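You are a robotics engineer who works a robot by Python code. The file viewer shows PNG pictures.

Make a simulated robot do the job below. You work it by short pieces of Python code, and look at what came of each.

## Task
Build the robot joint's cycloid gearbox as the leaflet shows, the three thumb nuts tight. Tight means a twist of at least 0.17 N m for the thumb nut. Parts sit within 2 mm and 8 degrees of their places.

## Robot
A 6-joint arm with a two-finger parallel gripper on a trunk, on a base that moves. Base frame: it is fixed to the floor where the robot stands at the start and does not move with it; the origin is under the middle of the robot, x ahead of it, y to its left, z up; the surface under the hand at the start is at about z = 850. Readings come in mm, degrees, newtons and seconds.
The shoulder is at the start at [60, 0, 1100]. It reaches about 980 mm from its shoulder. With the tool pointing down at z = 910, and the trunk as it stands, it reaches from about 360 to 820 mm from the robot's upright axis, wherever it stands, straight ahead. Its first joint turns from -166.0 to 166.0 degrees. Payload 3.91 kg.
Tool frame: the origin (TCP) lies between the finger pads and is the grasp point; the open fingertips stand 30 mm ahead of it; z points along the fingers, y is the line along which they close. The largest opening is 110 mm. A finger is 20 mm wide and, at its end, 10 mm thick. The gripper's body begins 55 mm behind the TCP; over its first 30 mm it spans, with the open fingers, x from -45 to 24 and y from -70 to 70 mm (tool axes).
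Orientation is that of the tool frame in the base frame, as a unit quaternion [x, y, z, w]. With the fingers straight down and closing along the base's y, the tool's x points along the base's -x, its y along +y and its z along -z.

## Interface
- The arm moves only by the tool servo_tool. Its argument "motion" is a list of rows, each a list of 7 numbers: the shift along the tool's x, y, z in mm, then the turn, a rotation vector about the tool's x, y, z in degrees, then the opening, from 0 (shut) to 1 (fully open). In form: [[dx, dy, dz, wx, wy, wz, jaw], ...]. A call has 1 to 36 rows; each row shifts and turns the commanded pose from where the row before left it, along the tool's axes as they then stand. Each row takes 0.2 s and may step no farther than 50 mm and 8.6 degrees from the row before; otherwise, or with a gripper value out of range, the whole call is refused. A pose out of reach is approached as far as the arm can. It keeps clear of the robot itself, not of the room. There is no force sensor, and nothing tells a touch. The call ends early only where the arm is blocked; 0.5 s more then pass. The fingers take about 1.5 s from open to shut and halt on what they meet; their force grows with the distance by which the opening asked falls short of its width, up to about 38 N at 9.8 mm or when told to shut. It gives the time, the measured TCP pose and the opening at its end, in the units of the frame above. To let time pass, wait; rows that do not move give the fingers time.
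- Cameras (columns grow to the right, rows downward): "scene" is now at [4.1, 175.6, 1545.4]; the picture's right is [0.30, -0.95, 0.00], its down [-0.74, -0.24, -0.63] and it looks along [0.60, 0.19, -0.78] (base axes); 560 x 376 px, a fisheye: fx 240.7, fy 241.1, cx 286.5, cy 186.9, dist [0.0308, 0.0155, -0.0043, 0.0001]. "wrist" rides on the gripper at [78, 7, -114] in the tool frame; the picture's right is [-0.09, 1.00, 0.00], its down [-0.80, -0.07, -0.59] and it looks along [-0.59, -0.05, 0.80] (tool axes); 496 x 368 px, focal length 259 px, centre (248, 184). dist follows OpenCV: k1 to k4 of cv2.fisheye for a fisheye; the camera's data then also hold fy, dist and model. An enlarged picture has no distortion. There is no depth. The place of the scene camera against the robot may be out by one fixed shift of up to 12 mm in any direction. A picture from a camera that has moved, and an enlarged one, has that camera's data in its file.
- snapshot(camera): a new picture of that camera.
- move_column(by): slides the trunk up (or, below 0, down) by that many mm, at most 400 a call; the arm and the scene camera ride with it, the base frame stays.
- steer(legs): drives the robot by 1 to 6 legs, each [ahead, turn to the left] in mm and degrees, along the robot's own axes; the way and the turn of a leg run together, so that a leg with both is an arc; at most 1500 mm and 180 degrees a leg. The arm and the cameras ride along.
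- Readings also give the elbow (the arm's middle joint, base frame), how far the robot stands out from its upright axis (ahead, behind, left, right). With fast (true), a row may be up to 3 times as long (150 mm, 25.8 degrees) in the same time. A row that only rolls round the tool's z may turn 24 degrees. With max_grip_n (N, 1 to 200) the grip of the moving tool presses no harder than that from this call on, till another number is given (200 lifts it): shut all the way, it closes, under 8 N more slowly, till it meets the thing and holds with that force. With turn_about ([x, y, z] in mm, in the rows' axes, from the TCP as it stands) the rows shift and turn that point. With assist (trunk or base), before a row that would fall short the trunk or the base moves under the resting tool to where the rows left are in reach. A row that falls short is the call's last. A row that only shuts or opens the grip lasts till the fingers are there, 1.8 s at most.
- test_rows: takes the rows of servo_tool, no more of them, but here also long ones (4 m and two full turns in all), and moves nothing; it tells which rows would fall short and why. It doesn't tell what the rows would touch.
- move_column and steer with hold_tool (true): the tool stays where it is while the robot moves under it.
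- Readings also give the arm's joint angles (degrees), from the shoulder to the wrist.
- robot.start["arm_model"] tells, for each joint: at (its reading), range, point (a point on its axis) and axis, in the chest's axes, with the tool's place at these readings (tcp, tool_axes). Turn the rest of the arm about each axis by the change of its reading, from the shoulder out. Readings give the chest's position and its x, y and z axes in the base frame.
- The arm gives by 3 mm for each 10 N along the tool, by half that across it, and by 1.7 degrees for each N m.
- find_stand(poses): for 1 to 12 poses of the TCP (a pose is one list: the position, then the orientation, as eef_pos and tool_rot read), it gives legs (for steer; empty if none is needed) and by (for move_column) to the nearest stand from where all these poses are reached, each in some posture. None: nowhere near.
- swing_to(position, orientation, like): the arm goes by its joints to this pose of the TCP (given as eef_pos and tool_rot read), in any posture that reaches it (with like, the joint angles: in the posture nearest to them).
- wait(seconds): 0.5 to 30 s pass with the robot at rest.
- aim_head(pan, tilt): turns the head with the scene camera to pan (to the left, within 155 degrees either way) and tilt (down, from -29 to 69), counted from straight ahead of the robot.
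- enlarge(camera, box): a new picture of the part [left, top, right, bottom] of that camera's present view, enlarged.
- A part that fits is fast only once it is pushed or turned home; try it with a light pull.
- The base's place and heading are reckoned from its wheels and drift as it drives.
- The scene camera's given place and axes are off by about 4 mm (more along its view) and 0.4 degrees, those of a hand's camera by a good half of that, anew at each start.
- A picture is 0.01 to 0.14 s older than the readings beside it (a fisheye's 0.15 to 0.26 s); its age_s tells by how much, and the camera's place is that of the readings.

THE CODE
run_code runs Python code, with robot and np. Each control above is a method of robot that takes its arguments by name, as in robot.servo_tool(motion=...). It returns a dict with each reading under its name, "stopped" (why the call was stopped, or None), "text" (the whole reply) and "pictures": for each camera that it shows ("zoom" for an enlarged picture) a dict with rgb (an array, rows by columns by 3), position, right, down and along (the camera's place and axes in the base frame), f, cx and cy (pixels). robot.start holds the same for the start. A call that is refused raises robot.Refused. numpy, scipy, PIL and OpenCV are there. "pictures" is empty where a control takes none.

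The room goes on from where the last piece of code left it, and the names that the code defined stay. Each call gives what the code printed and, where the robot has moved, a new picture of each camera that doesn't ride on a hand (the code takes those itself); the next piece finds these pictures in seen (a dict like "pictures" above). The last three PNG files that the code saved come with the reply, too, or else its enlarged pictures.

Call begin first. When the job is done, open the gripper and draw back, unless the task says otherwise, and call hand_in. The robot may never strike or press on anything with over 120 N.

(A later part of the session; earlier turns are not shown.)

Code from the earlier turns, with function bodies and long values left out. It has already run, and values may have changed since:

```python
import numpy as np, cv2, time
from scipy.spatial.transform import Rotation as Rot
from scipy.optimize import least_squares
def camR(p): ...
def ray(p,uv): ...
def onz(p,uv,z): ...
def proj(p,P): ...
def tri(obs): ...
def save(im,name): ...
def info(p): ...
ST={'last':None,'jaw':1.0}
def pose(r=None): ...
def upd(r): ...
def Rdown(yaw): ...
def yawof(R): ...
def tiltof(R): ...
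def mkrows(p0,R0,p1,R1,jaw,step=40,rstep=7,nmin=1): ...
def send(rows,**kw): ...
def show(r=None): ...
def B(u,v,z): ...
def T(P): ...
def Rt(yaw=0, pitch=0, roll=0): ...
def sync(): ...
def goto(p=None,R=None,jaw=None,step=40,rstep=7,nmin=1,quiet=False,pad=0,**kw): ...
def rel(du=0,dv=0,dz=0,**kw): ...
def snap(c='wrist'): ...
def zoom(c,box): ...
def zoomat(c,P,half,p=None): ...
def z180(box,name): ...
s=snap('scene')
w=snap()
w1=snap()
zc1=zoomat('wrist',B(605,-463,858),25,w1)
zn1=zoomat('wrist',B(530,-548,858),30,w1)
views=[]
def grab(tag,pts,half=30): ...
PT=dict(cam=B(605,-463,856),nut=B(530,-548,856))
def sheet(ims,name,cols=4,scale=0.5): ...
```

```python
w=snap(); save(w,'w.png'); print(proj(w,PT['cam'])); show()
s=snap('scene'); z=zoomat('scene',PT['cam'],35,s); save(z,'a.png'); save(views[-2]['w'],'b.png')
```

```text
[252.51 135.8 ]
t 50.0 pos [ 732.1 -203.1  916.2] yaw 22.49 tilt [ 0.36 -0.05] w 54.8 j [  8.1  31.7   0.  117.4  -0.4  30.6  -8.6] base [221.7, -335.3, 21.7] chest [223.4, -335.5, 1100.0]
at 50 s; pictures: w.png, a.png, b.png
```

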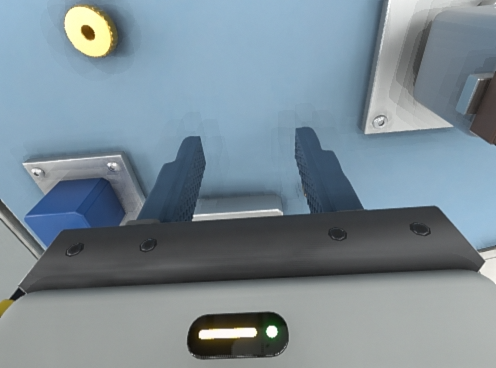

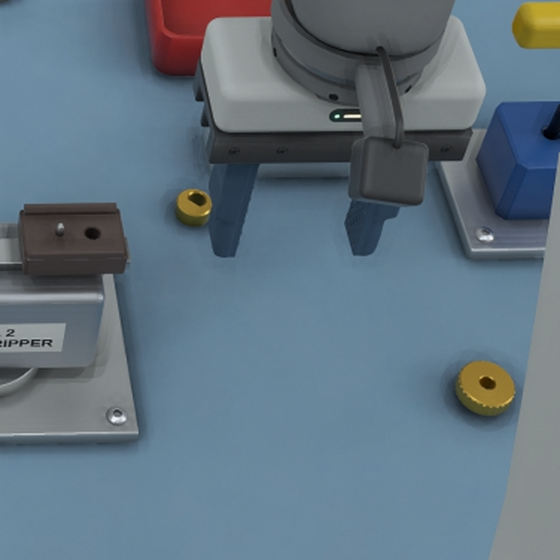

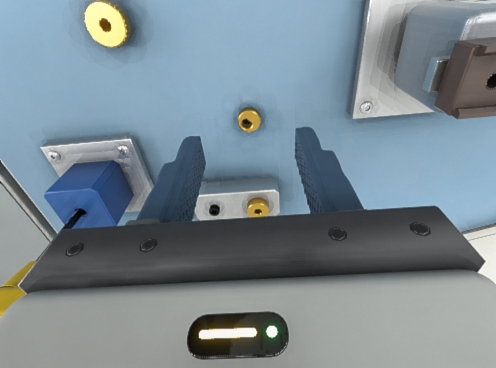

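```python
P=onz(z,(194,204),858); print(T(P))
goto(B(600,-468,990),Rt(0),pad=1)
w=snap(); save(w,'w.png')
lib4=r'''
from scipy.spatial import ConvexHull
from scipy import ndimage as ndi
def bil(img,uv):
    return ndi.map_coordinates(img,[uv[...,1],uv[...,0]],order=1,mode='nearest')
def yellow(rgb):
    f=rgb.astype(float); return (f[...,0]*0.5+f[...,1]*0.5-f[...,2])
def contour_of(score,thr,near=None,minarea=200):
    sc=cv2.GaussianBlur(score,(0,0),0.8)
    m=(sc>thr).astype(np.uint8)
    cs,_=cv2.findContours(m,cv2.RETR_EXTERNAL,cv2.CHAIN_APPROX_NONE)
    cs=[c for c in cs if cv2.contourArea(c)>minarea]
    if not cs: return None
    if near is None: c=max(cs,key=cv2.contourArea)
    else: c=min(cs,key=lambda c:np.linalg.norm(c[:,0].mean(0)-near))
    c=c[:,0].astype(float)
    gy,gx=np.gradient(sc); g=np.stack([bil(gx,c),bil(gy,c)],1); v=bil(sc,c)
    st=((thr-v)/np.maximum((g**2).sum(1),1e-3))[:,None]*g
    st=np.clip(st,-1,1); c=c+st
    H,W=score.shape; k=(c[:,0]>2)&(c[:,0]<W-3)&(c[:,1]>2)&(c[:,1]<H-3)
    return c[k]
def circ(c,r,n=48,R=None,a0=0):
    a=np.linspace(0,2*np.pi,n,endpoint=False)+a0; P=np.c_[r*np.cos(a),r*np.sin(a),0*a]
    if R is not None: P=P@R.T
    return P+np.asarray(c,float)
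def hulld(uv,pts):
    h=ConvexHull(uv); return (pts@h.equations[:,:2].T+h.equations[:,2]).max(1)
HE=np.zeros(6)   # wrist camera correction: shift (camera axes, mm), turn (deg)
def corr(p,he=None,dw=None,pivot=None):
    he=HE if he is None else he
    R=camR(p); q=dict(p); o=np.array(p['position'],float)+R@he[:3]; R=R@Rot.from_rotvec(np.radians(he[3:6])).as_matrix()
    if dw is not None:
        D=Rot.from_rotvec(np.radians(dw[3:])).as_matrix(); pv=o if pivot is None else pivot
        o=pv+D@(o-pv)+dw[:3]; R=D@R
    q['position']=o; q['right'],q['down'],q['along']=R.T
    return q
'''
open('lib4.py','w').write(lib4); exec(lib4)
obs=[]
for i,v in enumerate(views):
    for n in ['cam','nut']:
        if n in v and not (n=='cam' and i in (3,12)):
            c=contour_of(yellow(v[n]['rgb']),0)
            obs.append((i,n,c[::6]))
def cyl(c,r,h,ch):
    x,y,z=c
    return np.vstack([circ((x,y,z),r-ch),circ((x,y,z+ch),r),circ((x,y,z+h-ch),r),circ((x,y,z+h),r-ch)])
def f(x):
    he=x[:6]; zt=x[6]; out=[]
    M={'cam':cyl((x[7],x[8],zt),x[9],x[10],0.7),'nut':cyl((x[11],x[12],zt),x[13],x[14],0.7)}
    for i,n,c in obs:
        dw=x[15+6*i:21+6*i]
        q=corr(views[i][n],he,dw,pose(views[i]['r'])[0])
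        out.append(hulld(proj(q,M[n]),c)/(1.0 if n=='cam' else 2.5)/np.sqrt(len(c)/15))
    d=x[15:].reshape(-1,6)
    out+= [(d[:,:3]/0.45).ravel(),(d[:,3:]/0.12).ravel(),he[:3]/2,he[3:]/0.25]
    return np.concatenate(out)
x0=np.r_[np.zeros(6),850,PT['cam'][:2],9,10,PT['nut'][:2],15,10,np.zeros(6*len(views))]
t=time.time(); sol=least_squares(f,x0,x_scale='jac',max_nfev=15); print(time.time()-t)
cov=np.linalg.inv(sol.jac.T@sol.jac); print(sol.x[:15]); print(np.sqrt(np.diag(cov))[:15]); print(sol.x[15:].reshape(-1,6)); print(sol.cost)
```

```text
[ 641.36 -433.51  858.  ]
at [ 599.48 -468.15  991.9 ] err [-0.52 -0.15  1.9 ] rerr [-0.18 -0.31 -0.01] w 54.8
8.029361486434937
[  -1.65    0.85    1.09   -0.3     0.11    0.21  854.87  736.78 -199.57    8.91    9.82  702.52 -305.07   12.61    9.44]
[0.69 1.31 1.65 0.11 0.14 0.2  2.16 0.34 0.36 0.04 0.17 0.43 0.41 0.06 0.32]
[[-0.7   0.72 -0.39  0.09  0.12  0.12]
 [-0.05  0.27  0.4   0.07 -0.02 -0.07]
 [-0.09  0.17  0.86  0.12 -0.07 -0.12]
 [-0.46  0.   -0.18  0.01  0.08 -0.03]
 [ 0.51 -0.29 -0.66  0.01 -0.1  -0.06]
 [ 0.   -0.17 -0.7   0.04  0.01  0.17]
 [-0.11 -0.67 -0.36 -0.19  0.05  0.03]
 [ 0.49  0.07  1.07  0.04 -0.17  0.05]
 [ 0.47 -0.11  0.   -0.03 -0.13 -0.02]
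 [-0.64  0.27  0.21  0.06  0.17  0.05]
 [ 0.24 -0.2   0.06  0.02 -0.05 -0.13]
 [ 0.24  0.12 -0.25  0.05 -0.03 -0.02]
 [ 0.1  -0.19 -0.05 -0.01 -0.01  0.02]]
130.40350280191478
at 51 s; pictures: scene, w.png
```

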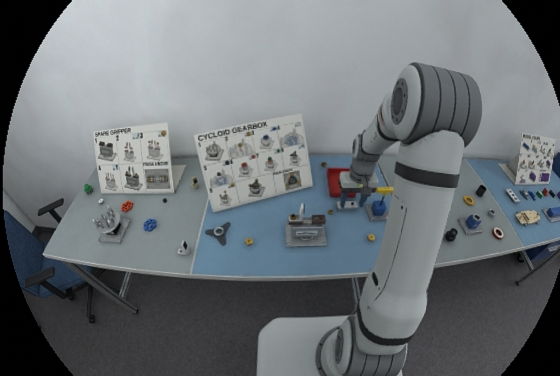

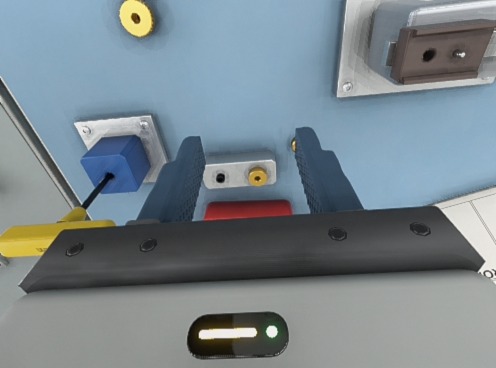

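```python
goto(B(545,-490,990),Rt(0),jaw=0.3)
goto(B(545,-490,895),pad=1)
NUT=np.array([702.52,-305.07,860])
touch=[]
for zc in [895,891,889,887,886,885,884,883,882,881,880,879]:
    goto(B(545,-490,zc),pad=1,quiet=True)
    w=snap(); zz=zoomat('wrist',NUT,45,w)
    c=contour_of(yellow(zz['rgb']),0); m=cv2.moments(c.astype(np.float32)); uv=np.array([m['m10'],m['m01']])/m['m00']
    n=(uv-[zz['cx'],zz['cy']])/zz['f']
    print(zc,T(pose()[0]),'ang',np.round(n*1000,1))
    touch.append((zc,w,zz,ST['last']))
    if pose()[0][2]-zc>3.5: break
save(w,'w.png'); save(zz,'a.png')
goto(B(545,-490,900))
```

```text
at [ 545.18 -490.79  990.1 ] err [ 0.18 -0.79  0.1 ] rerr [-0.2  -0.43 -0.01] w 32.9
at [ 544.27 -490.63  896.  ] err [-0.73 -0.63  1.  ] rerr [-0.18 -0.31 -0.01] w 32.9
895 [ 544.77 -490.73  896.2 ] ang [-383.8 -203.9]
891 [ 544.54 -490.52  891.  ] ang [-392.8 -192.4]
889 [ 545.12 -491.2   890.8 ] ang [-390.2 -187.2]
887 [ 543.55 -490.55  887.8 ] ang [-402.3 -181.6]
886 [ 543.88 -491.33  886.5 ] ang [-395.6 -172.5]
885 [ 544.85 -492.38  885.2 ] ang [-400.9 -168.7]
884 [ 544.96 -492.11  885.1 ] ang [-402.7 -169.2]
883 [ 544.94 -490.58  883.8 ] ang [-406.5 -166.3]
882 [ 544.48 -489.09  882.4 ] ang [-416.9 -163. ]
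881 [ 545.96 -491.01  880.5 ] ang [-419.1 -158.2]
880 [ 546.09 -490.95  880.6 ] ang [-419.3 -159.4]
879 [ 544.88 -489.69  880.3 ] ang [-422.  -156.1]
at [ 544.33 -490.22  900.7 ] err [-0.67 -0.22  0.7 ] rerr [-0.18 -0.31 -0.01] w 32.9
at 60 s; pictures: scene, w.png, a.png
```

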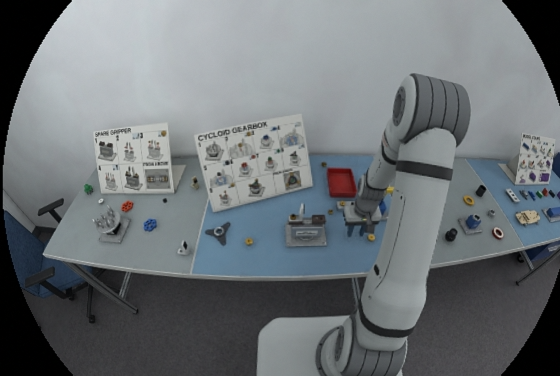

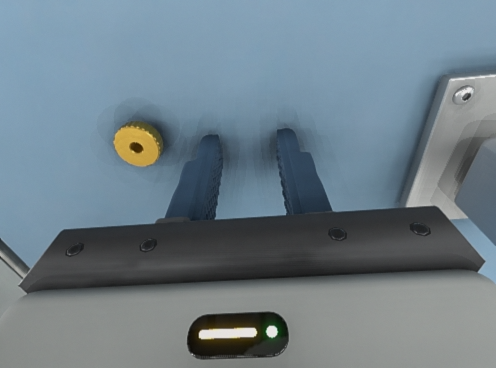

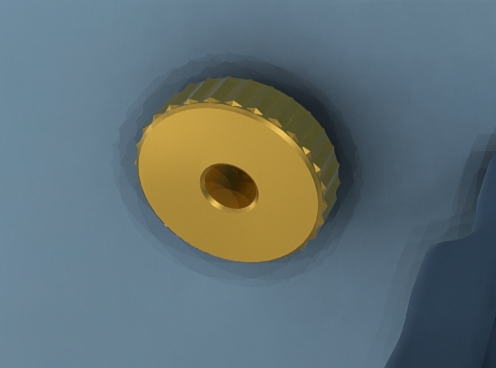

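```python
def nutang():
    w=snap(); zz=zoomat('wrist',NUT,45,w)
    c=contour_of(yellow(zz['rgb']),0); m=cv2.moments(c.astype(np.float32)); uv=np.array([m['m10'],m['m01']])/m['m00']
    return np.round((uv-[zz['cx'],zz['cy']])/zz['f']*1000,1)
for zc in [883,881,880,879,878,877,876,875,874]:
    goto(B(545,-490,zc),pad=2,quiet=True)
    print(zc,T(pose()[0]),'ang',nutang(),ST['last']['chest position'],ST['last']['joint angles'])
    if pose()[0][2]-zc>4.2: break
goto(B(545,-490,900),pad=2)
print('rest')
for i in range(3):
    goto(pad=2,quiet=True); print(T(pose()[0]),nutang(),ST['last']['chest position'],ST['last']['joint angles'])
print('v steps 0.2')
for i in range(12):
    rel(dv=0.2,pad=2,quiet=True); print(T(ST['cp']),T(pose()[0]),nutang(),ST['last']['chest position'],ST['last']['joint angles'])
```

```text
883 [ 543.88 -490.79  883.4 ] ang [-404.5 -160.7] [224.0, -335.0, 1099.7] [12.4, 32.1, 0.0, 126.4, -0.5, 21.3, -12.7]
881 [ 543.4  -490.92  882.4 ] ang [-409.7 -156.9] [224.4, -334.8, 1099.6] [12.4, 32.3, 0.0, 126.4, -0.5, 21.0, -12.7]
880 [ 544.41 -491.34  881.  ] ang [-413.  -153.7] [224.4, -334.8, 1099.6] [12.4, 32.5, 0.0, 126.3, -0.5, 20.9, -12.7]
879 [ 544.6  -491.42  880.6 ] ang [-414.4 -153.3] [224.3, -334.9, 1099.7] [12.4, 32.6, 0.0, 126.3, -0.3, 20.9, -12.9]
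878 [ 544.6  -491.42  880.6 ] ang [-414.6 -153.1] [224.2, -334.9, 1099.7] [12.4, 32.6, 0.0, 126.2, -0.2, 20.9, -13.0]
877 [ 544.69 -491.45  880.5 ] ang [-415.3 -152.8] [224.1, -334.9, 1099.7] [12.5, 32.7, 0.0, 126.2, 0.1, 21.1, -13.4]
876 [ 544.69 -491.45  880.5 ] ang [-415. -153.] [223.9, -334.9, 1099.7] [12.5, 32.7, 0.0, 126.1, 0.1, 21.1, -13.4]
at [ 545.19 -490.25  900.6 ] err [ 0.19 -0.25  0.6 ] rerr [-0.02 -0.11  0.1 ] w 33.0
rest
[ 544.69 -490.15  900.9 ] [-374.1 -211.9] [223.1, -334.5, 1101.2] [12.4, 29.8, 0.0, 126.3, -0.1, 23.7, -13.2]
[ 544.69 -490.15  900.9 ] [-374.1 -211.9] [223.0, -334.5, 1101.2] [12.4, 29.8, 0.0, 126.3, -0.1, 23.7, -13.2]
[ 544.69 -490.15  900.9 ] [-374.1 -211.8] [223.0, -334.5, 1101.2] [12.4, 29.8, 0.0, 126.3, -0.1, 23.7, -13.2]
v steps 0.2
[ 545.  -489.8  900. ] [ 544.69 -490.15  900.8 ] [-374.2 -211.7] [223.0, -334.5, 1101.2] [12.4, 29.8, 0.0, 126.3, -0.1, 23.7, -13.2]
[ 545.  -489.6  900. ] [ 544.69 -490.15  900.8 ] [-374.2 -211.7] [223.0, -334.5, 1101.2] [12.4, 29.8, 0.0, 126.3, -0.1, 23.7, -13.2]
[ 545.  -489.4  900. ] [ 544.97 -490.27  899.8 ] [-379.2 -214.4] [223.1, -334.6, 1101.2] [12.3, 29.7, 0.0, 126.3, -0.1, 23.8, -13.0]
[ 545.  -489.2  900. ] [ 544.97 -490.27  899.7 ] [-379.  -214.2] [223.0, -334.5, 1101.2] [12.3, 29.7, 0.0, 126.3, -0.1, 23.8, -13.0]
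[ 545. -489.  900.] [ 544.97 -490.27  899.7 ] [-379.  -214.2] [223.0, -334.5, 1101.2] [12.3, 29.7, 0.0, 126.3, -0.1, 23.8, -13.0]
[ 545.  -488.8  900. ] [ 544.97 -490.27  899.7 ] [-379.1 -214.2] [223.0, -334.5, 1101.2] [12.3, 29.7, 0.0, 126.3, -0.1, 23.8, -13.0]
[ 545.  -488.6  900. ] [ 544.97 -490.27  899.7 ] [-379.1 -214.2] [223.0, -334.5, 1101.2] [12.3, 29.7, 0.0, 126.3, -0.1, 23.8, -13.0]
[ 545.  -488.4  900. ] [ 545.55 -488.34  900.8 ] [-385.9 -214. ] [223.0, -334.6, 1101.2] [12.1, 29.7, 0.0, 126.3, -0.1, 23.7, -12.9]
[ 545.  -488.2  900. ] [ 545.55 -488.34  900.8 ] [-385.8 -213.9] [223.0, -334.5, 1101.2] [12.1, 29.7, 0.0, 126.3, -0.1, 23.8, -12.9]
[ 545. -488.  900.] [ 545.55 -488.34  900.8 ] [-385.8 -214. ] [223.0, -334.5, 1101.2] [12.1, 29.7, 0.0, 126.3, -0.1, 23.8, -12.9]
[ 545.  -487.8  900. ] [ 545.55 -488.34  900.8 ] [-385.8 -214. ] [223.0, -334.5, 1101.2] [12.1, 29.7, 0.0, 126.3, -0.1, 23.8, -12.9]
[ 545.  -487.6  900. ] [ 543.81 -487.3   900.2 ] [-390.7 -208. ] [223.1, -334.6, 1101.2] [12.0, 29.7, 0.0, 126.5, -0.1, 23.6, -12.8]
at 76 s; pictures: scene, 222_zoom.png, 225_zoom.png, 228_zoom.png
```

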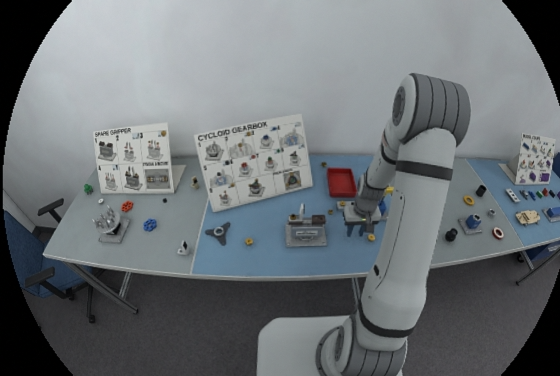

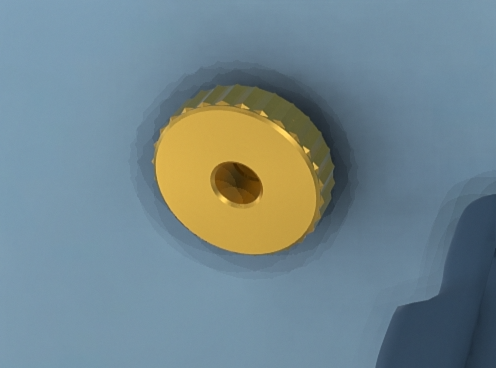

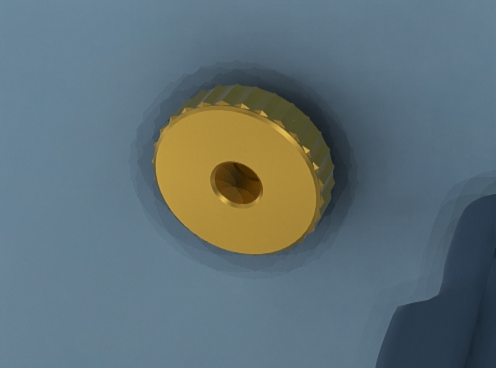

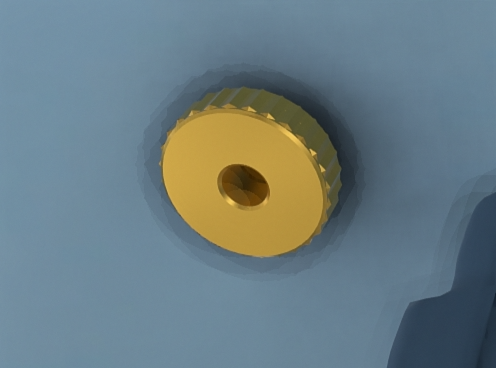

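```python
for zc,w_,zz_,r_ in touch[:8:2]:
    views.append({'w':w_,'nut':zz_,'r':r_}); obs.append((len(views)-1,'nut',contour_of(yellow(zz_['rgb']),0)[::8]))
ZT=850.5
def f2(x):
    x=x.copy(); r=f(x); return np.r_[r,(x[6]-ZT)/0.2]
x0=np.r_[sol.x,np.zeros(6*len(views)+15-len(sol.x))]
sol2=least_squares(f2,x0,x_scale='jac',max_nfev=15)
cov=np.linalg.inv(sol2.jac.T@sol2.jac); print(sol2.x[:15]); print(np.sqrt(np.diag(cov))[:15]); print(sol2.x[15:].reshape(-1,6).std(0)); print(sol2.cost)
HE=sol2.x[:6].copy()
def loc_cyl(P0,r,h,score=yellow,thr=0,half=35,z=None,ch=0.7,free=False,name=None):
    w=snap(); zz=zoomat('wrist',P0,half,corr(w)); q=corr(zz)
    c=contour_of(score(zz['rgb']),thr,near=proj(q,P0))
    z=ZT if z is None else z
    if free: g=lambda x:hulld(proj(q,cyl((x[0],x[1],z),x[2],x[3],ch)),c); x0=np.r_[P0[:2],r,h]
    else: g=lambda x:hulld(proj(q,cyl((x[0],x[1],z),r,h,ch)),c); x0=np.array(P0[:2])
    x0[:2]=onz(q,c.mean(0),z+h/2)[:2]
    s=least_squares(g,x0,loss='soft_l1',f_scale=1.0)
    P=np.r_[s.x[:2],z]; print('loc',T(P),s.x[2:],'rms %.2f'%np.sqrt(np.mean(s.fun**2)))
    if name: save(zz,name)
    return P,zz
goto(B(545,-490,1000),jaw=0.4); goto(B(638,-438,1000),Rt(-10),pad=1)
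Pc,zz=loc_cyl(B(641,-433,855),9,10,free=True,name='a.png'); save(snap(),'w.png')
```

```text
[  -1.16   -2.38    5.14   -0.36    0.11    0.03  850.55  736.64 -199.44    8.89    9.79  702.8  -304.82   12.62    9.31]
[0.6  0.51 0.7  0.1  0.14 0.17 0.2  0.33 0.35 0.03 0.17 0.41 0.37 0.05 0.25]
[0.41 0.44 0.49 0.06 0.09 0.08]
149.11165284292224
at [ 544.04 -489.89 1000.3 ] err [-0.96  0.11  0.3 ] rerr [-0.04 -0.22  0.1 ] w 43.6
at [ 638.71 -438.5   999.2 ] err [ 0.71 -0.5  -0.8 ] rerr [ 0.08 -0.14  0.13] w 43.6
loc [ 658.13 -417.35  850.5 ] [8.95 9.5 ] rms 0.86
at 78 s; pictures: scene, a.png, w.png
```

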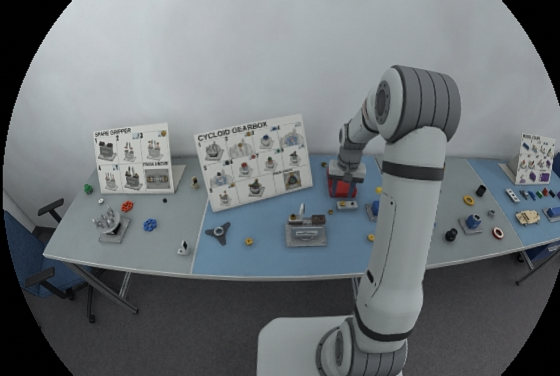

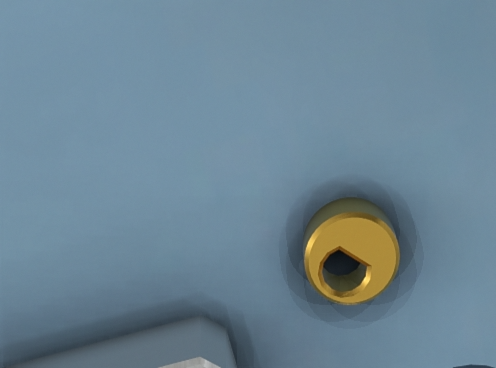

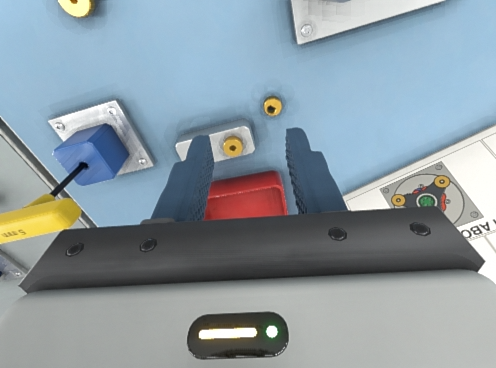

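```python
upd(robot.wait(seconds=2))
Pc,zz=loc_cyl(Pc+[0,0,5],9,9.6)
w=corr(snap())
print('block',T(onz(w,[(248,123),(256,150),(177,148)],872)))
print('tray',T(onz(w,[(278,172),(212,184)],880)))
goto(B(655,-417,990),Rt(20),jaw=0.33,pad=1)
Pc,zz=loc_cyl(Pc+[0,0,5],9,9.6,name='a.png'); save(snap(),'w.png')
```

```text
loc [ 658.   -417.34  850.5 ] [] rms 1.02
block [[ 661.95 -443.73  872.  ]
 [ 692.92 -443.37  872.  ]
 [ 669.49 -521.54  872.  ]]
tray [[ 720.48 -426.25  880.  ]
 [ 717.32 -499.53  880.  ]]
at [ 653.28 -418.23  991.8 ] err [-1.72 -1.23  1.8 ] rerr [-0.   -0.11  0.06] w 36.9
loc [ 658.65 -419.34  850.5 ] [] rms 1.13
at 82 s; pictures: scene, a.png, w.png
```

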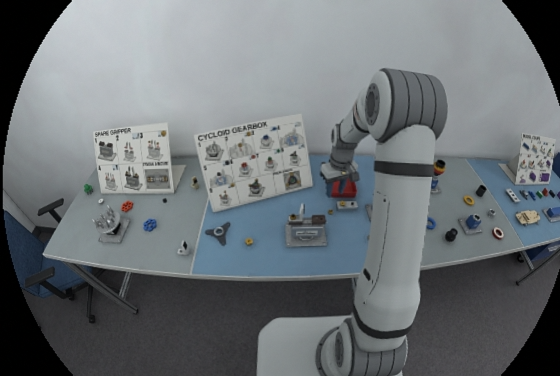

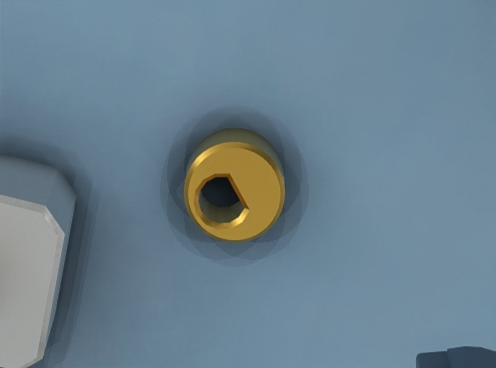

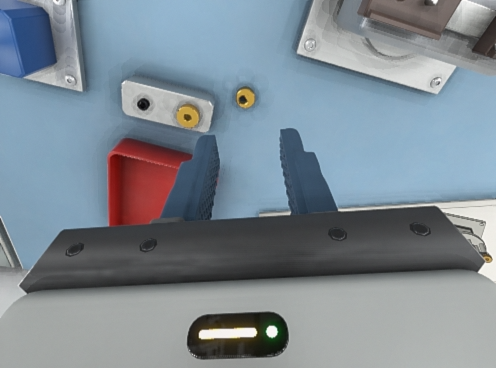

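```python
Pc=B(658.4,-418.5,ZT)
goto(Pc+[0,0,170],Rt(80),jaw=0.29)
goto(Pc+[0,0,90],pad=1)
Pc,zz=loc_cyl(Pc+[0,0,5],9,9.6,half=25)
goto(Pc+[0,0,55],step=15,pad=1)
Pc,zz=loc_cyl(Pc+[0,0,5],9,9.6,half=25,name='a.png'); save(snap(),'w.png')
s=snap('scene'); save(zoomat('scene',Pc+[0,0,50],40,s),'b.png')
```

```text
at [ 656.03 -419.7  1021.8 ] err [-2.37 -1.2   1.3 ] rerr [ 0.12 -0.46  0.25] w 32.3
at [ 656.37 -418.87  942.2 ] err [-2.03 -0.37  1.7 ] rerr [ 0.12 -0.46  0.16] w 32.3
loc [ 658.32 -417.71  850.5 ] [] rms 2.23
at [ 658.32 -419.13  907.  ] err [ 0.   -1.42  1.5 ] rerr [ 0.12 -0.46  0.16] w 32.3
loc [ 658.48 -419.05  850.5 ] [] rms 2.76
at 86 s; pictures: scene, a.png, w.png, b.png
```

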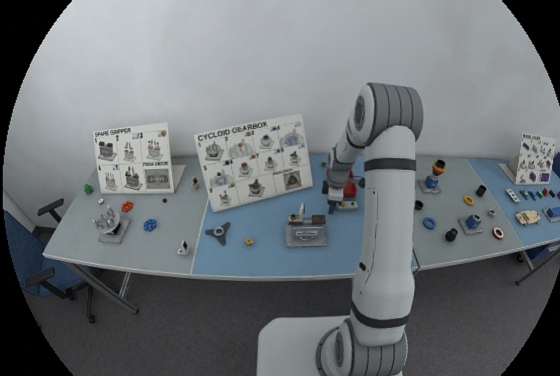

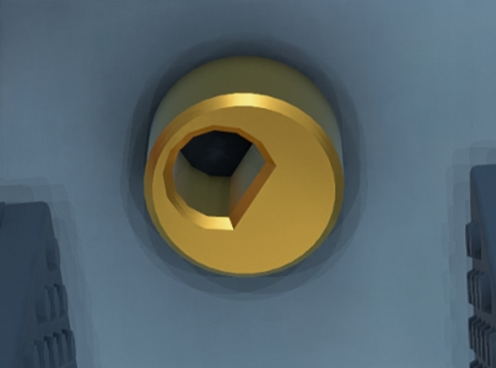

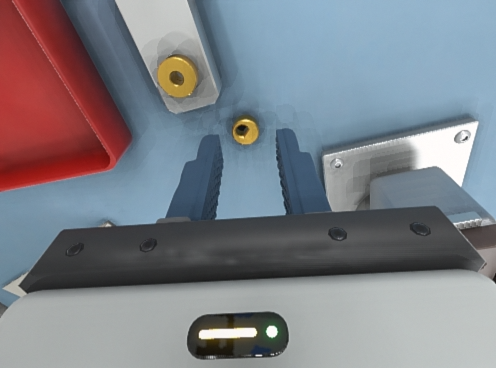

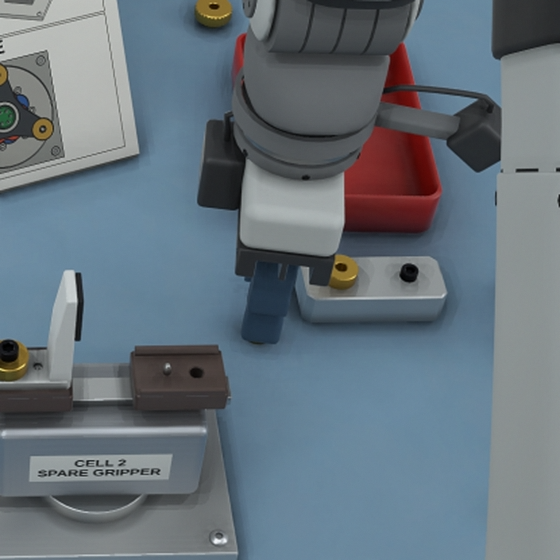

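```python
goto(B(658.7,-418.3,881.6),step=10,pad=1)
z0=zoom('wrist',[215,115,285,175]); save(z0,'a.png')
goto(jaw=0,max_grip_n=15,pad=3)
z1=zoom('wrist',[215,115,285,175]); save(z1,'b.png')
rel(dz=30,step=15); rel(dz=130,pad=1)
z2=zoom('wrist',[215,115,285,175]); save(z2,'c.png')
```

```text
at [ 658.61 -418.17  881.4 ] err [-0.09  0.13 -0.2 ] rerr [ 0.12 -0.46  0.16] w 32.3
at [ 658.25 -418.24  881.3 ] err [-0.45  0.06 -0.3 ] rerr [ 0.06 -0.36  0.25] w 17.1
at [ 658.32 -418.59  911.4 ] err [-0.38 -0.29 -0.2 ] rerr [ 0.12 -0.46  0.16] w 17.1
at [ 658.42 -418.09 1043.7 ] err [-0.28  0.21  2.1 ] rerr [0.   0.   0.16] w 17.1
at 91 s; pictures: scene, a.png, b.png, c.png
```

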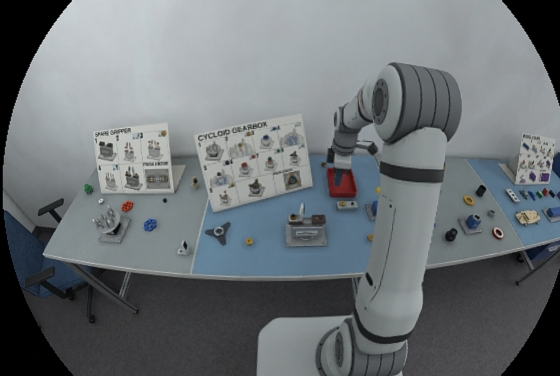

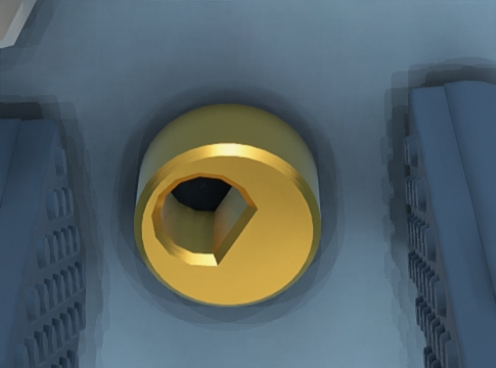

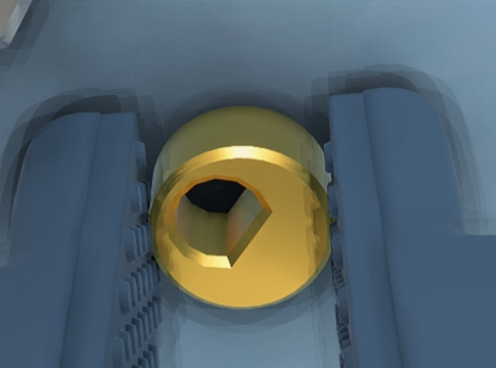

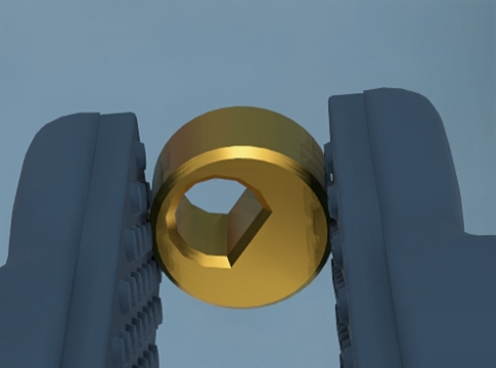

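```python
goto(B(560,-418,1120),Rt(45))
goto(B(540,-100,1120),Rt(45))
goto(B(540,190,1050),Rt(45),pad=1)
save(snap(),'w.png')
```

```text
at [ 558.98 -419.33 1120.9 ] err [-1.02 -1.33  0.9 ] rerr [ 0.    0.   -0.09] w 17.1
at [ 536.94 -100.42 1119.6 ] err [-3.06 -0.42 -0.4 ] rerr [-0.11 -0.02  0.23] w 17.1
at [ 538.66  188.3  1050.1 ] err [-1.34 -1.7   0.1 ] rerr [0.   0.   0.23] w 17.1
at 97 s; pictures: scene, w.png
```

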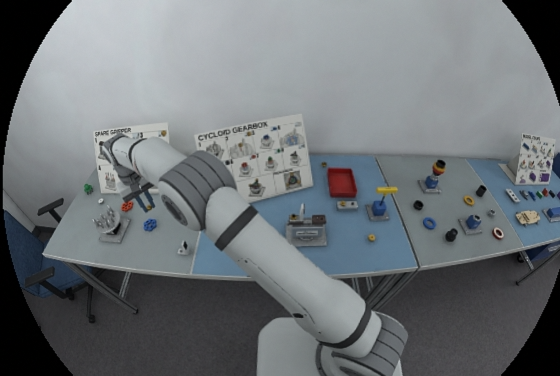

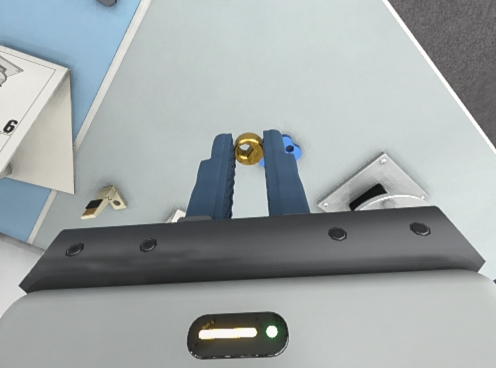

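```python
def putdown(u,v,z,yaw,openjaw,up=150):
    goto(B(u,v,z+20),Rt(yaw),pad=1)
    goto(B(u,v,z-0.3),step=7,pad=1)
    goto(jaw=openjaw,pad=3)
    rel(dz=25,step=12)
    save(zoom('wrist',[190,80,310,180]),'a.png')
    rel(dz=up-25)
putdown(545,185,881.4,45,0.33,up=240)
goto(B(540,-100,1120),Rt(20)); goto(B(530,-548,1120),Rt(0),jaw=0.42); goto(B(530,-548,960),pad=1)
Pn,zz=loc_cyl(NUT-[0,0,5],12.6,9.4,name='b.png'); save(snap(),'w.png')
```

```text
at [543.49 182.18 900.  ] err [-1.51 -2.82 -1.4 ] rerr [-0.02  0.11  0.23] w 17.1
at [543.55 183.89 882.1 ] err [-1.45 -1.11  1.  ] rerr [-0.02  0.11  0.23] w 17.1
at [542.68 184.14 880.3 ] err [-2.32 -0.86 -0.8 ] rerr [-0.02  0.11  0.23] w 36.2
at [541.61 184.7  905.5 ] err [-3.39 -0.3  -0.6 ] rerr [-0.02  0.11  0.23] w 36.2
at [ 541.47  184.1  1119.6 ] err [-3.53 -0.9  -1.5 ] rerr [-0.02  0.11  0.23] w 36.2
at [ 537.46 -100.21 1118.7 ] err [-2.54 -0.21 -1.3 ] rerr [-0.12 -0.34  0.42] w 36.2
at [ 528.41 -550.63 1119.3 ] err [-1.59 -2.63 -0.7 ] rerr [ 0.18 -0.27  0.34] w 46.0
at [ 528.86 -548.76  960.3 ] err [-1.14 -0.76  0.3 ] rerr [-0.07 -0.34  0.23] w 46.0
loc [ 533.21 -550.45  850.5 ] [] rms 1.08
at 109 s; pictures: scene, a.png, b.png, w.png
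```

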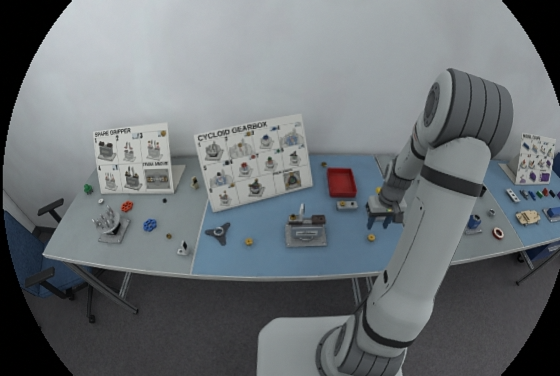

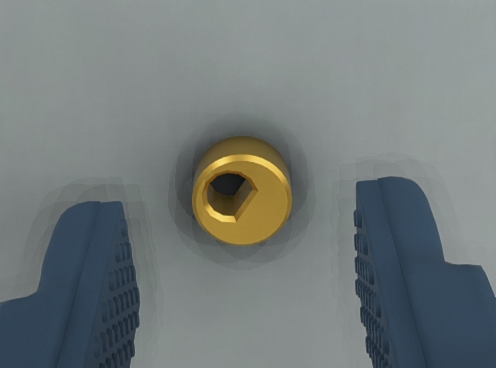

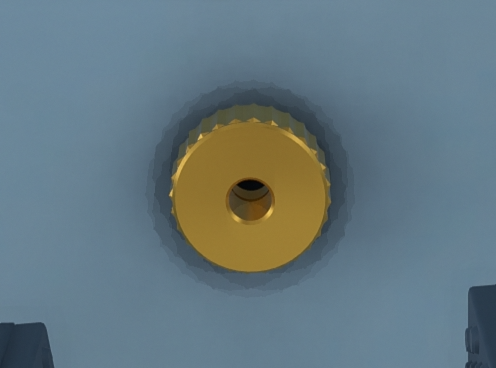

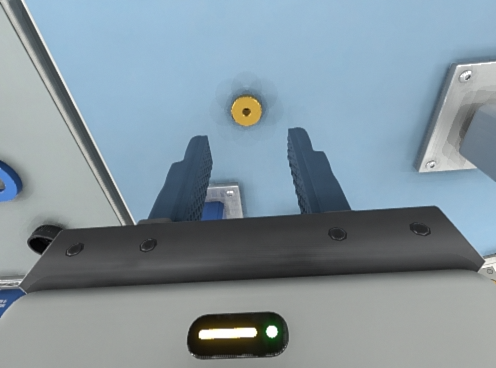

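```python
lib5=r'''
def learn(a=0.5):
    pm,Rm=pose(); ST['cp']=ST['cp']+a*(pm-ST['cp'])
    rv=Rot.from_matrix(Rm@ST['cR'].T).as_rotvec(); ST['cR']=Rot.from_rotvec(a*rv).as_matrix()@ST['cR']
def go(p=None,R=None,a=0.4,**kw):
    # free-air move; keeps the wanted pose and learns the offset of the robot's own aim
    p=ST.get('wp',ST['cp']) if p is None else np.array(p,float); R=ST.get('wR',ST['cR']) if R is None else R
    ST['wp']=p.copy(); ST['wR']=R.copy(); kw.setdefault('pad',1)
    r=goto(p,R,**kw)
    if a and not r.get('stopped'): learn(a)
    return r
def gor(du=0,dv=0,dz=0,**kw): return go(ST['wp']+B(du,dv,dz),**kw)
def grip(j,pad=2,**kw):
    ST['jaw']=j; r=send([[0,0,0,0,0,0,float(j)]]*(1+pad),**kw); print('width',r['width']); return r
def resync():
    sync(); ST['wp']=ST['cp'].copy(); ST['wR']=ST['cR'].copy()
'''
open('lib5.py','w').write(lib5); exec(lib5)
learn(0.7)
go(Pn+[0,0,70],Rt(0),jaw=0.38); go(Pn+[0,0,52])
Pn2,zz=loc_cyl(Pn+[0,0,5],12.6,9.4,name='b.png')
assert np.linalg.norm(Pn2-Pn)<3
go((Pn+Pn2)/2+[0,0,31.3],step=10,a=0)
grip(0,max_grip_n=15)
gor(dz=30,step=15); save(zoom('wrist',[205,105,295,185]),'c.png')
gor(dz=210)
go(B(540,-100,1120),Rt(45)); go(B(600,130,1080),Rt(45)); save(snap(),'w.png')
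```

```text
at [ 533.07 -551.91  919.8 ] err [-0.14 -1.45 -0.7 ] rerr [-0.09  0.13 -0.13] w 42.1
at [ 533.72 -549.04  901.4 ] err [ 0.51  1.42 -1.1 ] rerr [-0.09  0.13 -0.13] w 42.1
loc [ 532.22 -551.59  850.5 ] [] rms 1.60
at [ 530.39 -551.34  882.2 ] err [-2.33 -0.32  0.4 ] rerr [-0.09  0.13 -0.13] w 42.1
width 23.5
at [ 532.69 -549.69  911.7 ] err [-0.03  1.33 -0.1 ] rerr [-0.16 -0.2  -0.13] w 23.5
at [ 531.6  -553.36 1122.8 ] err [-1.11 -2.34  1.  ] rerr [0.27 0.18 0.46] w 23.5
at [ 541.01 -100.27 1119.  ] err [ 1.01 -0.27 -1.  ] rerr [ 0.11  0.02 -0.25] w 23.5
at [ 600.98  130.23 1080.6 ] err [0.98 0.23 0.6 ] rerr [ 0.    0.   -0.34] w 23.5
at 122 s; pictures: scene, b.png, c.png, w.png
```

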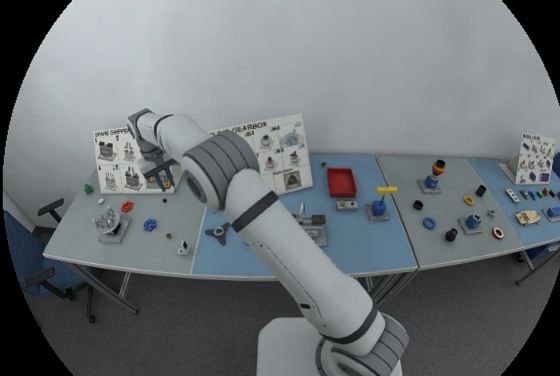

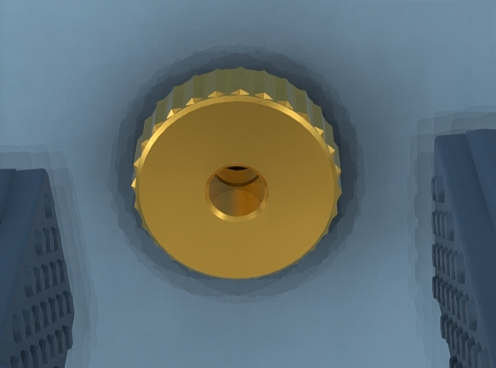

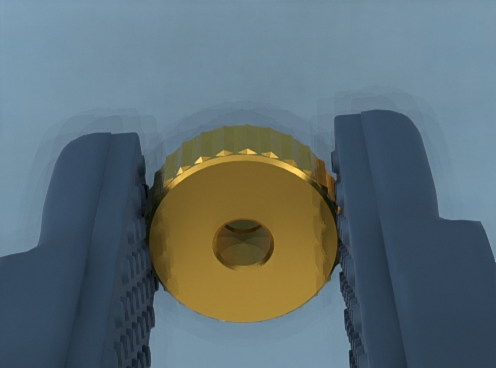

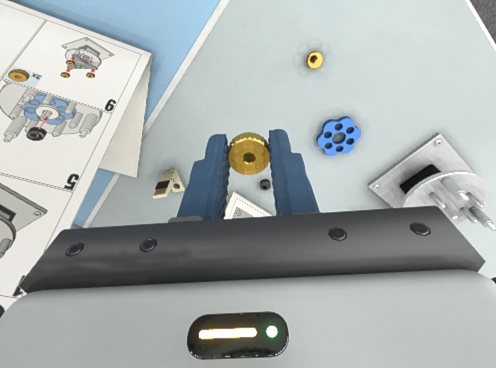

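```python
def putdown(u,v,z,yaw,openjaw,up=150,pitch=0):
    go(B(u,v,z+20),Rt(yaw,pitch))
    go(B(u,v,z-0.3),step=7,a=0)
    grip(openjaw)
    gor(dz=25,step=12,a=0)
    save(zoom('wrist',[190,80,310,180]),'a.png')
    gor(dz=up-25)
putdown(585,122,881.8,45,0.4,up=240)
go(B(540,-100,1130),Rt(20)); go(B(600,-470,1130),Rt(0)); go(B(800,-470,1080),Rt(0,10))
w=snap(); save(w,'w.png'); s=snap('scene'); save(zoomat('scene',B(900,-400,950),70,s),'b.png')
```

```text
at [587.12 122.11 902.7 ] err [2.12 0.11 0.9 ] rerr [0.   0.   0.23] w 23.5
at [585.22 121.17 882.4 ] err [ 0.22 -0.83  0.9 ] rerr [0.   0.   0.23] w 23.5
width 43.5
at [584.89 121.95 905.4 ] err [-0.11 -0.05 -1.1 ] rerr [ 0.13 -0.09  0.23] w 43.5
at [ 584.4   121.29 1120.6 ] err [-0.6  -0.71 -0.9 ] rerr [0.   0.   0.23] w 43.5
at [ 539.17 -100.26 1130.7 ] err [-0.83 -0.26  0.7 ] rerr [-0.   -0.11 -0.05] w 43.5
at [ 598.65 -470.94 1128.3 ] err [-1.35 -0.94 -1.7 ] rerr [-0.13 -0.09 -0.13] w 43.5
at [ 801.11 -468.97 1079.7 ] err [ 1.11  1.03 -0.3 ] rerr [ 0.05  0.16 -0.15] w 43.5
at 135 s; pictures: scene, a.png, w.png, b.png
```

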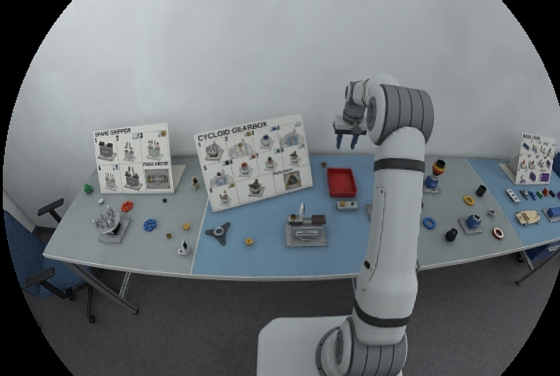

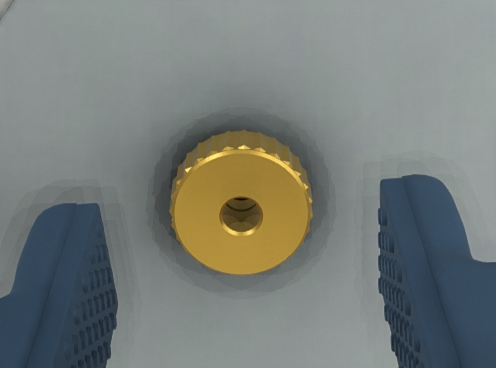

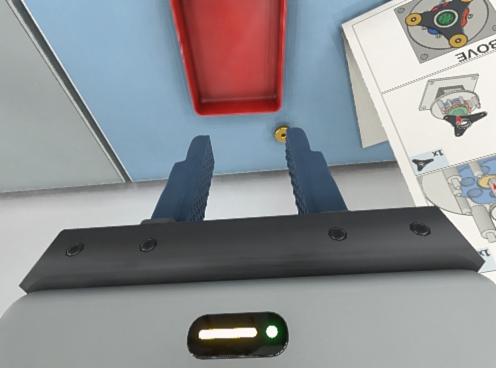

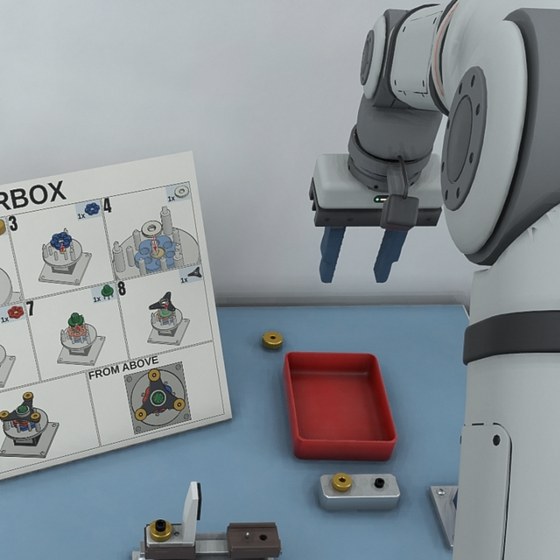

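```python
w=corr(w); zs=zoomat('scene',B(900,-400,950),70,s)
print('nut',T(onz(w,(283,134),858)),T(onz(zs,(272,338),858)))
print('leaf front corner',T(onz(w,(341,25),851)),T(onz(zs,(231,420),851)))
print('leaf back corner',T(onz(w,(363,148),851)))
print('tray far',T(onz(w,[(280,111),(196,115)],880)))
print('table back',T(onz(w,[(230,171),(350,164)],851)))
go(B(800,-440,1080),Rt(0,10),jaw=0.6)
w2=corr(snap()); save(w2,'w.png')
for uv in [(192,151)]:
    d=ray(zs,uv)[0]
    for zz_ in (1050,1100,1130): print(zz_,T(onz(zs,uv,zz_)))
for pitch in (0,10,20,30):
    R=Rt(0,pitch); tgt=B(935,-425,853)-R[:,2]*28
    rows=mkrows(ST['cp'],ST['cR'],tgt,R,0.4)
    print(pitch,robot.test_rows(motion=rows)['text'])
```

```text
nut [ 937.27 -425.41  858.  ] [ 935.04 -428.16  858.  ]
leaf front corner [ 802.36 -362.09  851.  ] [ 797.05 -364.42  851.  ]
leaf back corner [ 982.57 -296.83  851.  ]
tray far [[ 885.08 -432.19  880.  ]
 [ 880.19 -539.55  880.  ]]
table back [[1010.49 -514.64  851.  ]
 [1015.67 -310.82  851.  ]]
at [ 799.46 -438.2  1081.5 ] err [-0.54  1.8   1.5 ] rerr [-0.05 -0.28 -0.04] w 65.7
1050 [1053.72 -325.79 1050.  ]
1100 [ 958.67 -317.81 1100.  ]
1130 [ 901.64 -313.02 1130.  ]
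0 would fall short: row 7 (row 7: the arm is stretched; short by 31.0 mm and 1.0 degrees; no clear posture reaches the last pose from here; it does with the base 100.0 mm ahead and 0.0 to the left; it does with the tool turned by [11.0, -28.0, 0.0] degrees about the base axes; with assist the robot looks for a place from which the rows are in reach)
10 every row is in reach
20 every row is in reach
30 every row is in reach
at 135 s; pictures: scene, w.png
```

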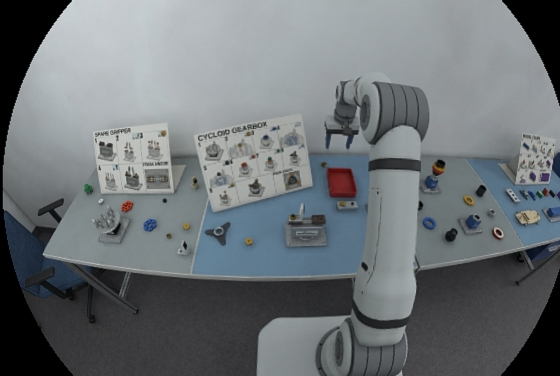

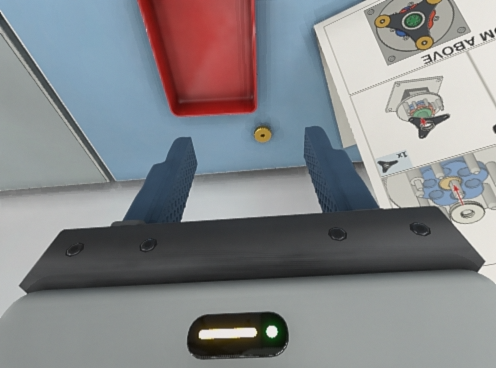

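```python
R=Rt(15,15); N3=B(937.3,-425.4,ZT)
def tipto(P,R,**kw): return go(np.array(P)-R[:,2]*30,R,**kw)
rows=mkrows(ST['cp'],ST['cR'],N3+[0,0,110]-R[:,2]*30,R,0.38); print(robot.test_rows(motion=rows)['text'])
tipto(N3+B(-10,-5,110),R,jaw=0.38)
N3,zz=loc_cyl(N3+[0,0,5],12.6,9.4)
tipto(N3+[0,0,40],R,step=20)
N3b,zz=loc_cyl(N3+[0,0,5],12.6,9.4,name='a.png'); save(snap(),'w.png')
s=snap('scene'); save(zoomat('scene',B(900,-400,950),60,s),'b.png'); show()
```

```text
every row is in reach
at [ 920.07 -434.47  990.5 ] err [ 0.27 -2.06  1.02] rerr [-0.01 -0.16  0.02] w 43.1
loc [ 938.8  -426.18  850.5 ] [] rms 0.83
at [ 930.34 -428.22  919.  ] err [-0.96 -0.04 -0.48] rerr [0.01 0.18 0.04] w 42.0
loc [ 938.38 -425.21  850.5 ] [] rms 1.85
t 138.2 pos [1023.4  -39.6  919. ] yaw 37.52 tilt [11.59  8.98] w 42.0 j [  2.9  67.9   0.   43.1   5.8  55.1 -21.3] base [221.7, -335.3, 21.7] chest [223.3, -335.4, 1100.1]
at 138 s; pictures: scene, a.png, w.png, b.png
```

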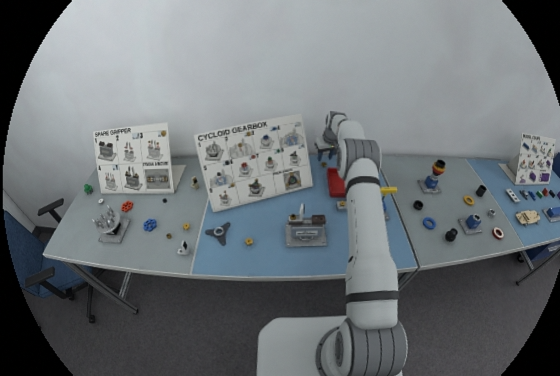

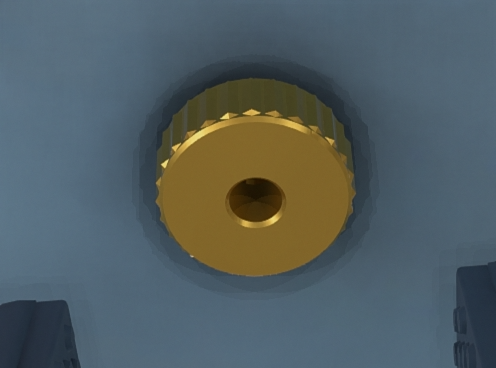

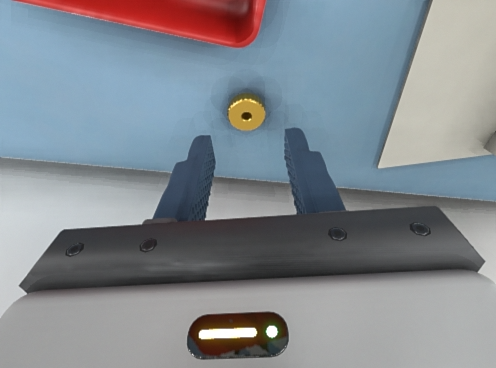

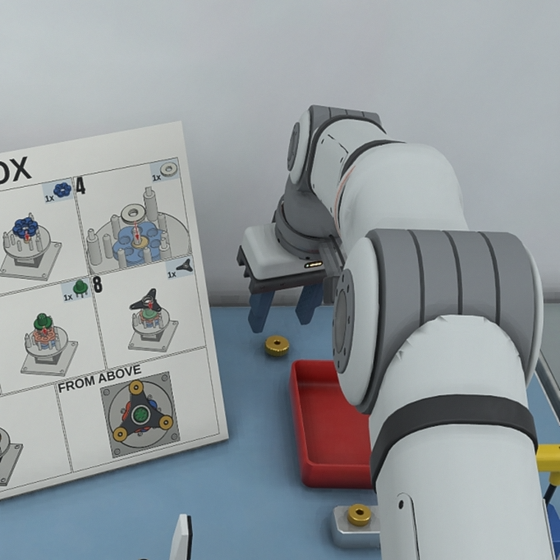

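```python
N3=(N3+N3b)/2
tipto(N3+[0,0,18],R,step=12)
tipto(N3+[0,0,3.3],R,step=8,a=0); zpick=ST['cp'][2]; print(zpick)
grip(0,max_grip_n=15)
gor(dz=30,step=15); save(zoom('wrist',[205,105,295,185]),'c.png')
gor(du=-20,dv=-10,dz=80)
go(B(780,-460,1090),R); go(B(560,-440,1130),R); go(B(520,-100,1130),Rt(45,15)); go(B(480,-50,1030),Rt(45,15))
save(snap(),'w.png')
```

```text
at [ 931.53 -426.66  897.8 ] err [0.44 1.04 0.32] rerr [0.01 0.18 0.04] w 42.0
at [ 931.01 -428.18  883.6 ] err [-0.08 -0.47  0.82] rerr [-0.01 -0.16  0.02] w 42.0
882.777774788672
width 23.8
at [ 929.2  -427.32  913.3 ] err [-1.89  0.38  0.52] rerr [-0.01 -0.16  0.02] w 23.8
at [ 912.06 -437.86  993.8 ] err [ 0.97 -0.16  1.02] rerr [-0.01 -0.16  0.02] w 23.8
at [ 780.18 -460.19 1090.  ] err [ 0.18 -0.19  0.  ] rerr [0.01 0.18 0.04] w 23.8
at [ 560.48 -441.06 1129.4 ] err [ 0.48 -1.06 -0.6 ] rerr [0.01 0.18 0.04] w 23.8
at [ 519.07 -100.71 1130.8 ] err [-0.93 -0.71  0.8 ] rerr [ 0.06 -0.05  0.04] w 23.8
at [ 479.29  -50.67 1031.2 ] err [-0.71 -0.67  1.2 ] rerr [-0.03 -0.18  0.02] w 23.8
at 151 s; pictures: scene, c.png, w.png
```

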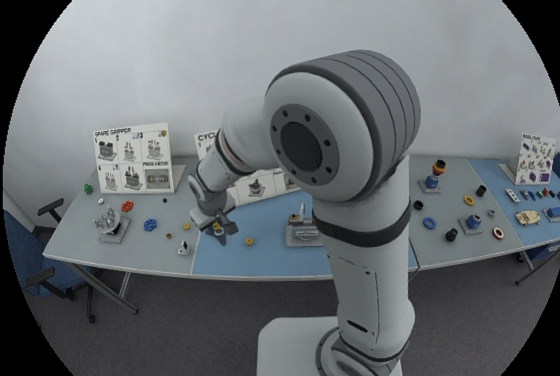

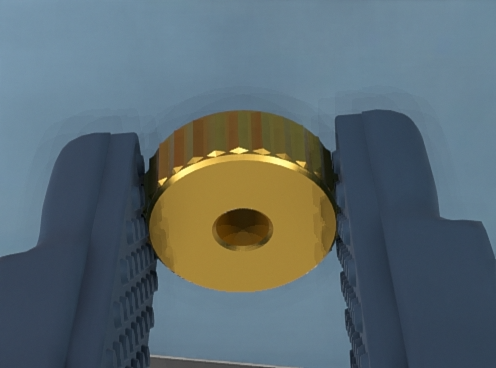

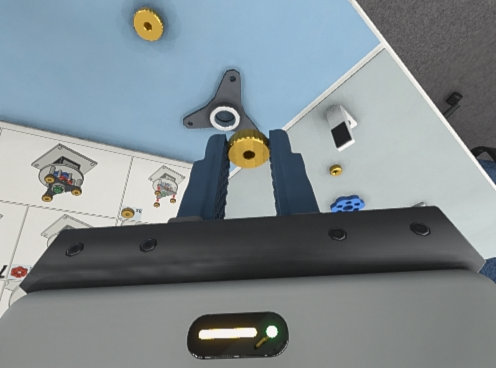

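```python
putdown(472,-50,883.2,45,0.4,up=250,pitch=15)
go(B(540,-420,1200),Rt(0))
r=upd(robot.steer(legs=[[-80,0],[0,90.8]])); resync(); show(); print(T(np.r_[r['robot x, y, heading'][:2],0]))
```

```text
at [471.88 -49.23 902.6 ] err [-0.12  0.77 -0.6 ] rerr [-0.03 -0.18  0.02] w 23.8
at [472.8  -50.15 883.1 ] err [ 0.8  -0.15  0.2 ] rerr [-0.03 -0.18  0.02] w 23.9
width 43.9
at [473.09 -50.49 906.7 ] err [ 1.09 -0.49 -1.2 ] rerr [ 0.06 -0.05  0.04] w 43.9
at [ 472.72  -50.33 1133.4 ] err [ 0.72 -0.33  0.5 ] rerr [-0.03 -0.18  0.02] w 43.9
at [ 539.01 -419.72 1198.  ] err [-0.99  0.28 -2.  ] rerr [-0.2   0.16 -0.24] w 43.9
t 165.1 pos [  -4.8   71.7 1197.8] yaw 114.24 tilt [-0.12 -0.19] w 43.9 j [  2.8   0.9   0.  109.9   0.3  69.5  -3.4] base [164.8, -356.0, 113.8] chest [163.9, -358.6, 1100.1]
[  16.02 -391.97    0.  ]
at 165 s; pictures: scene, a.png
```

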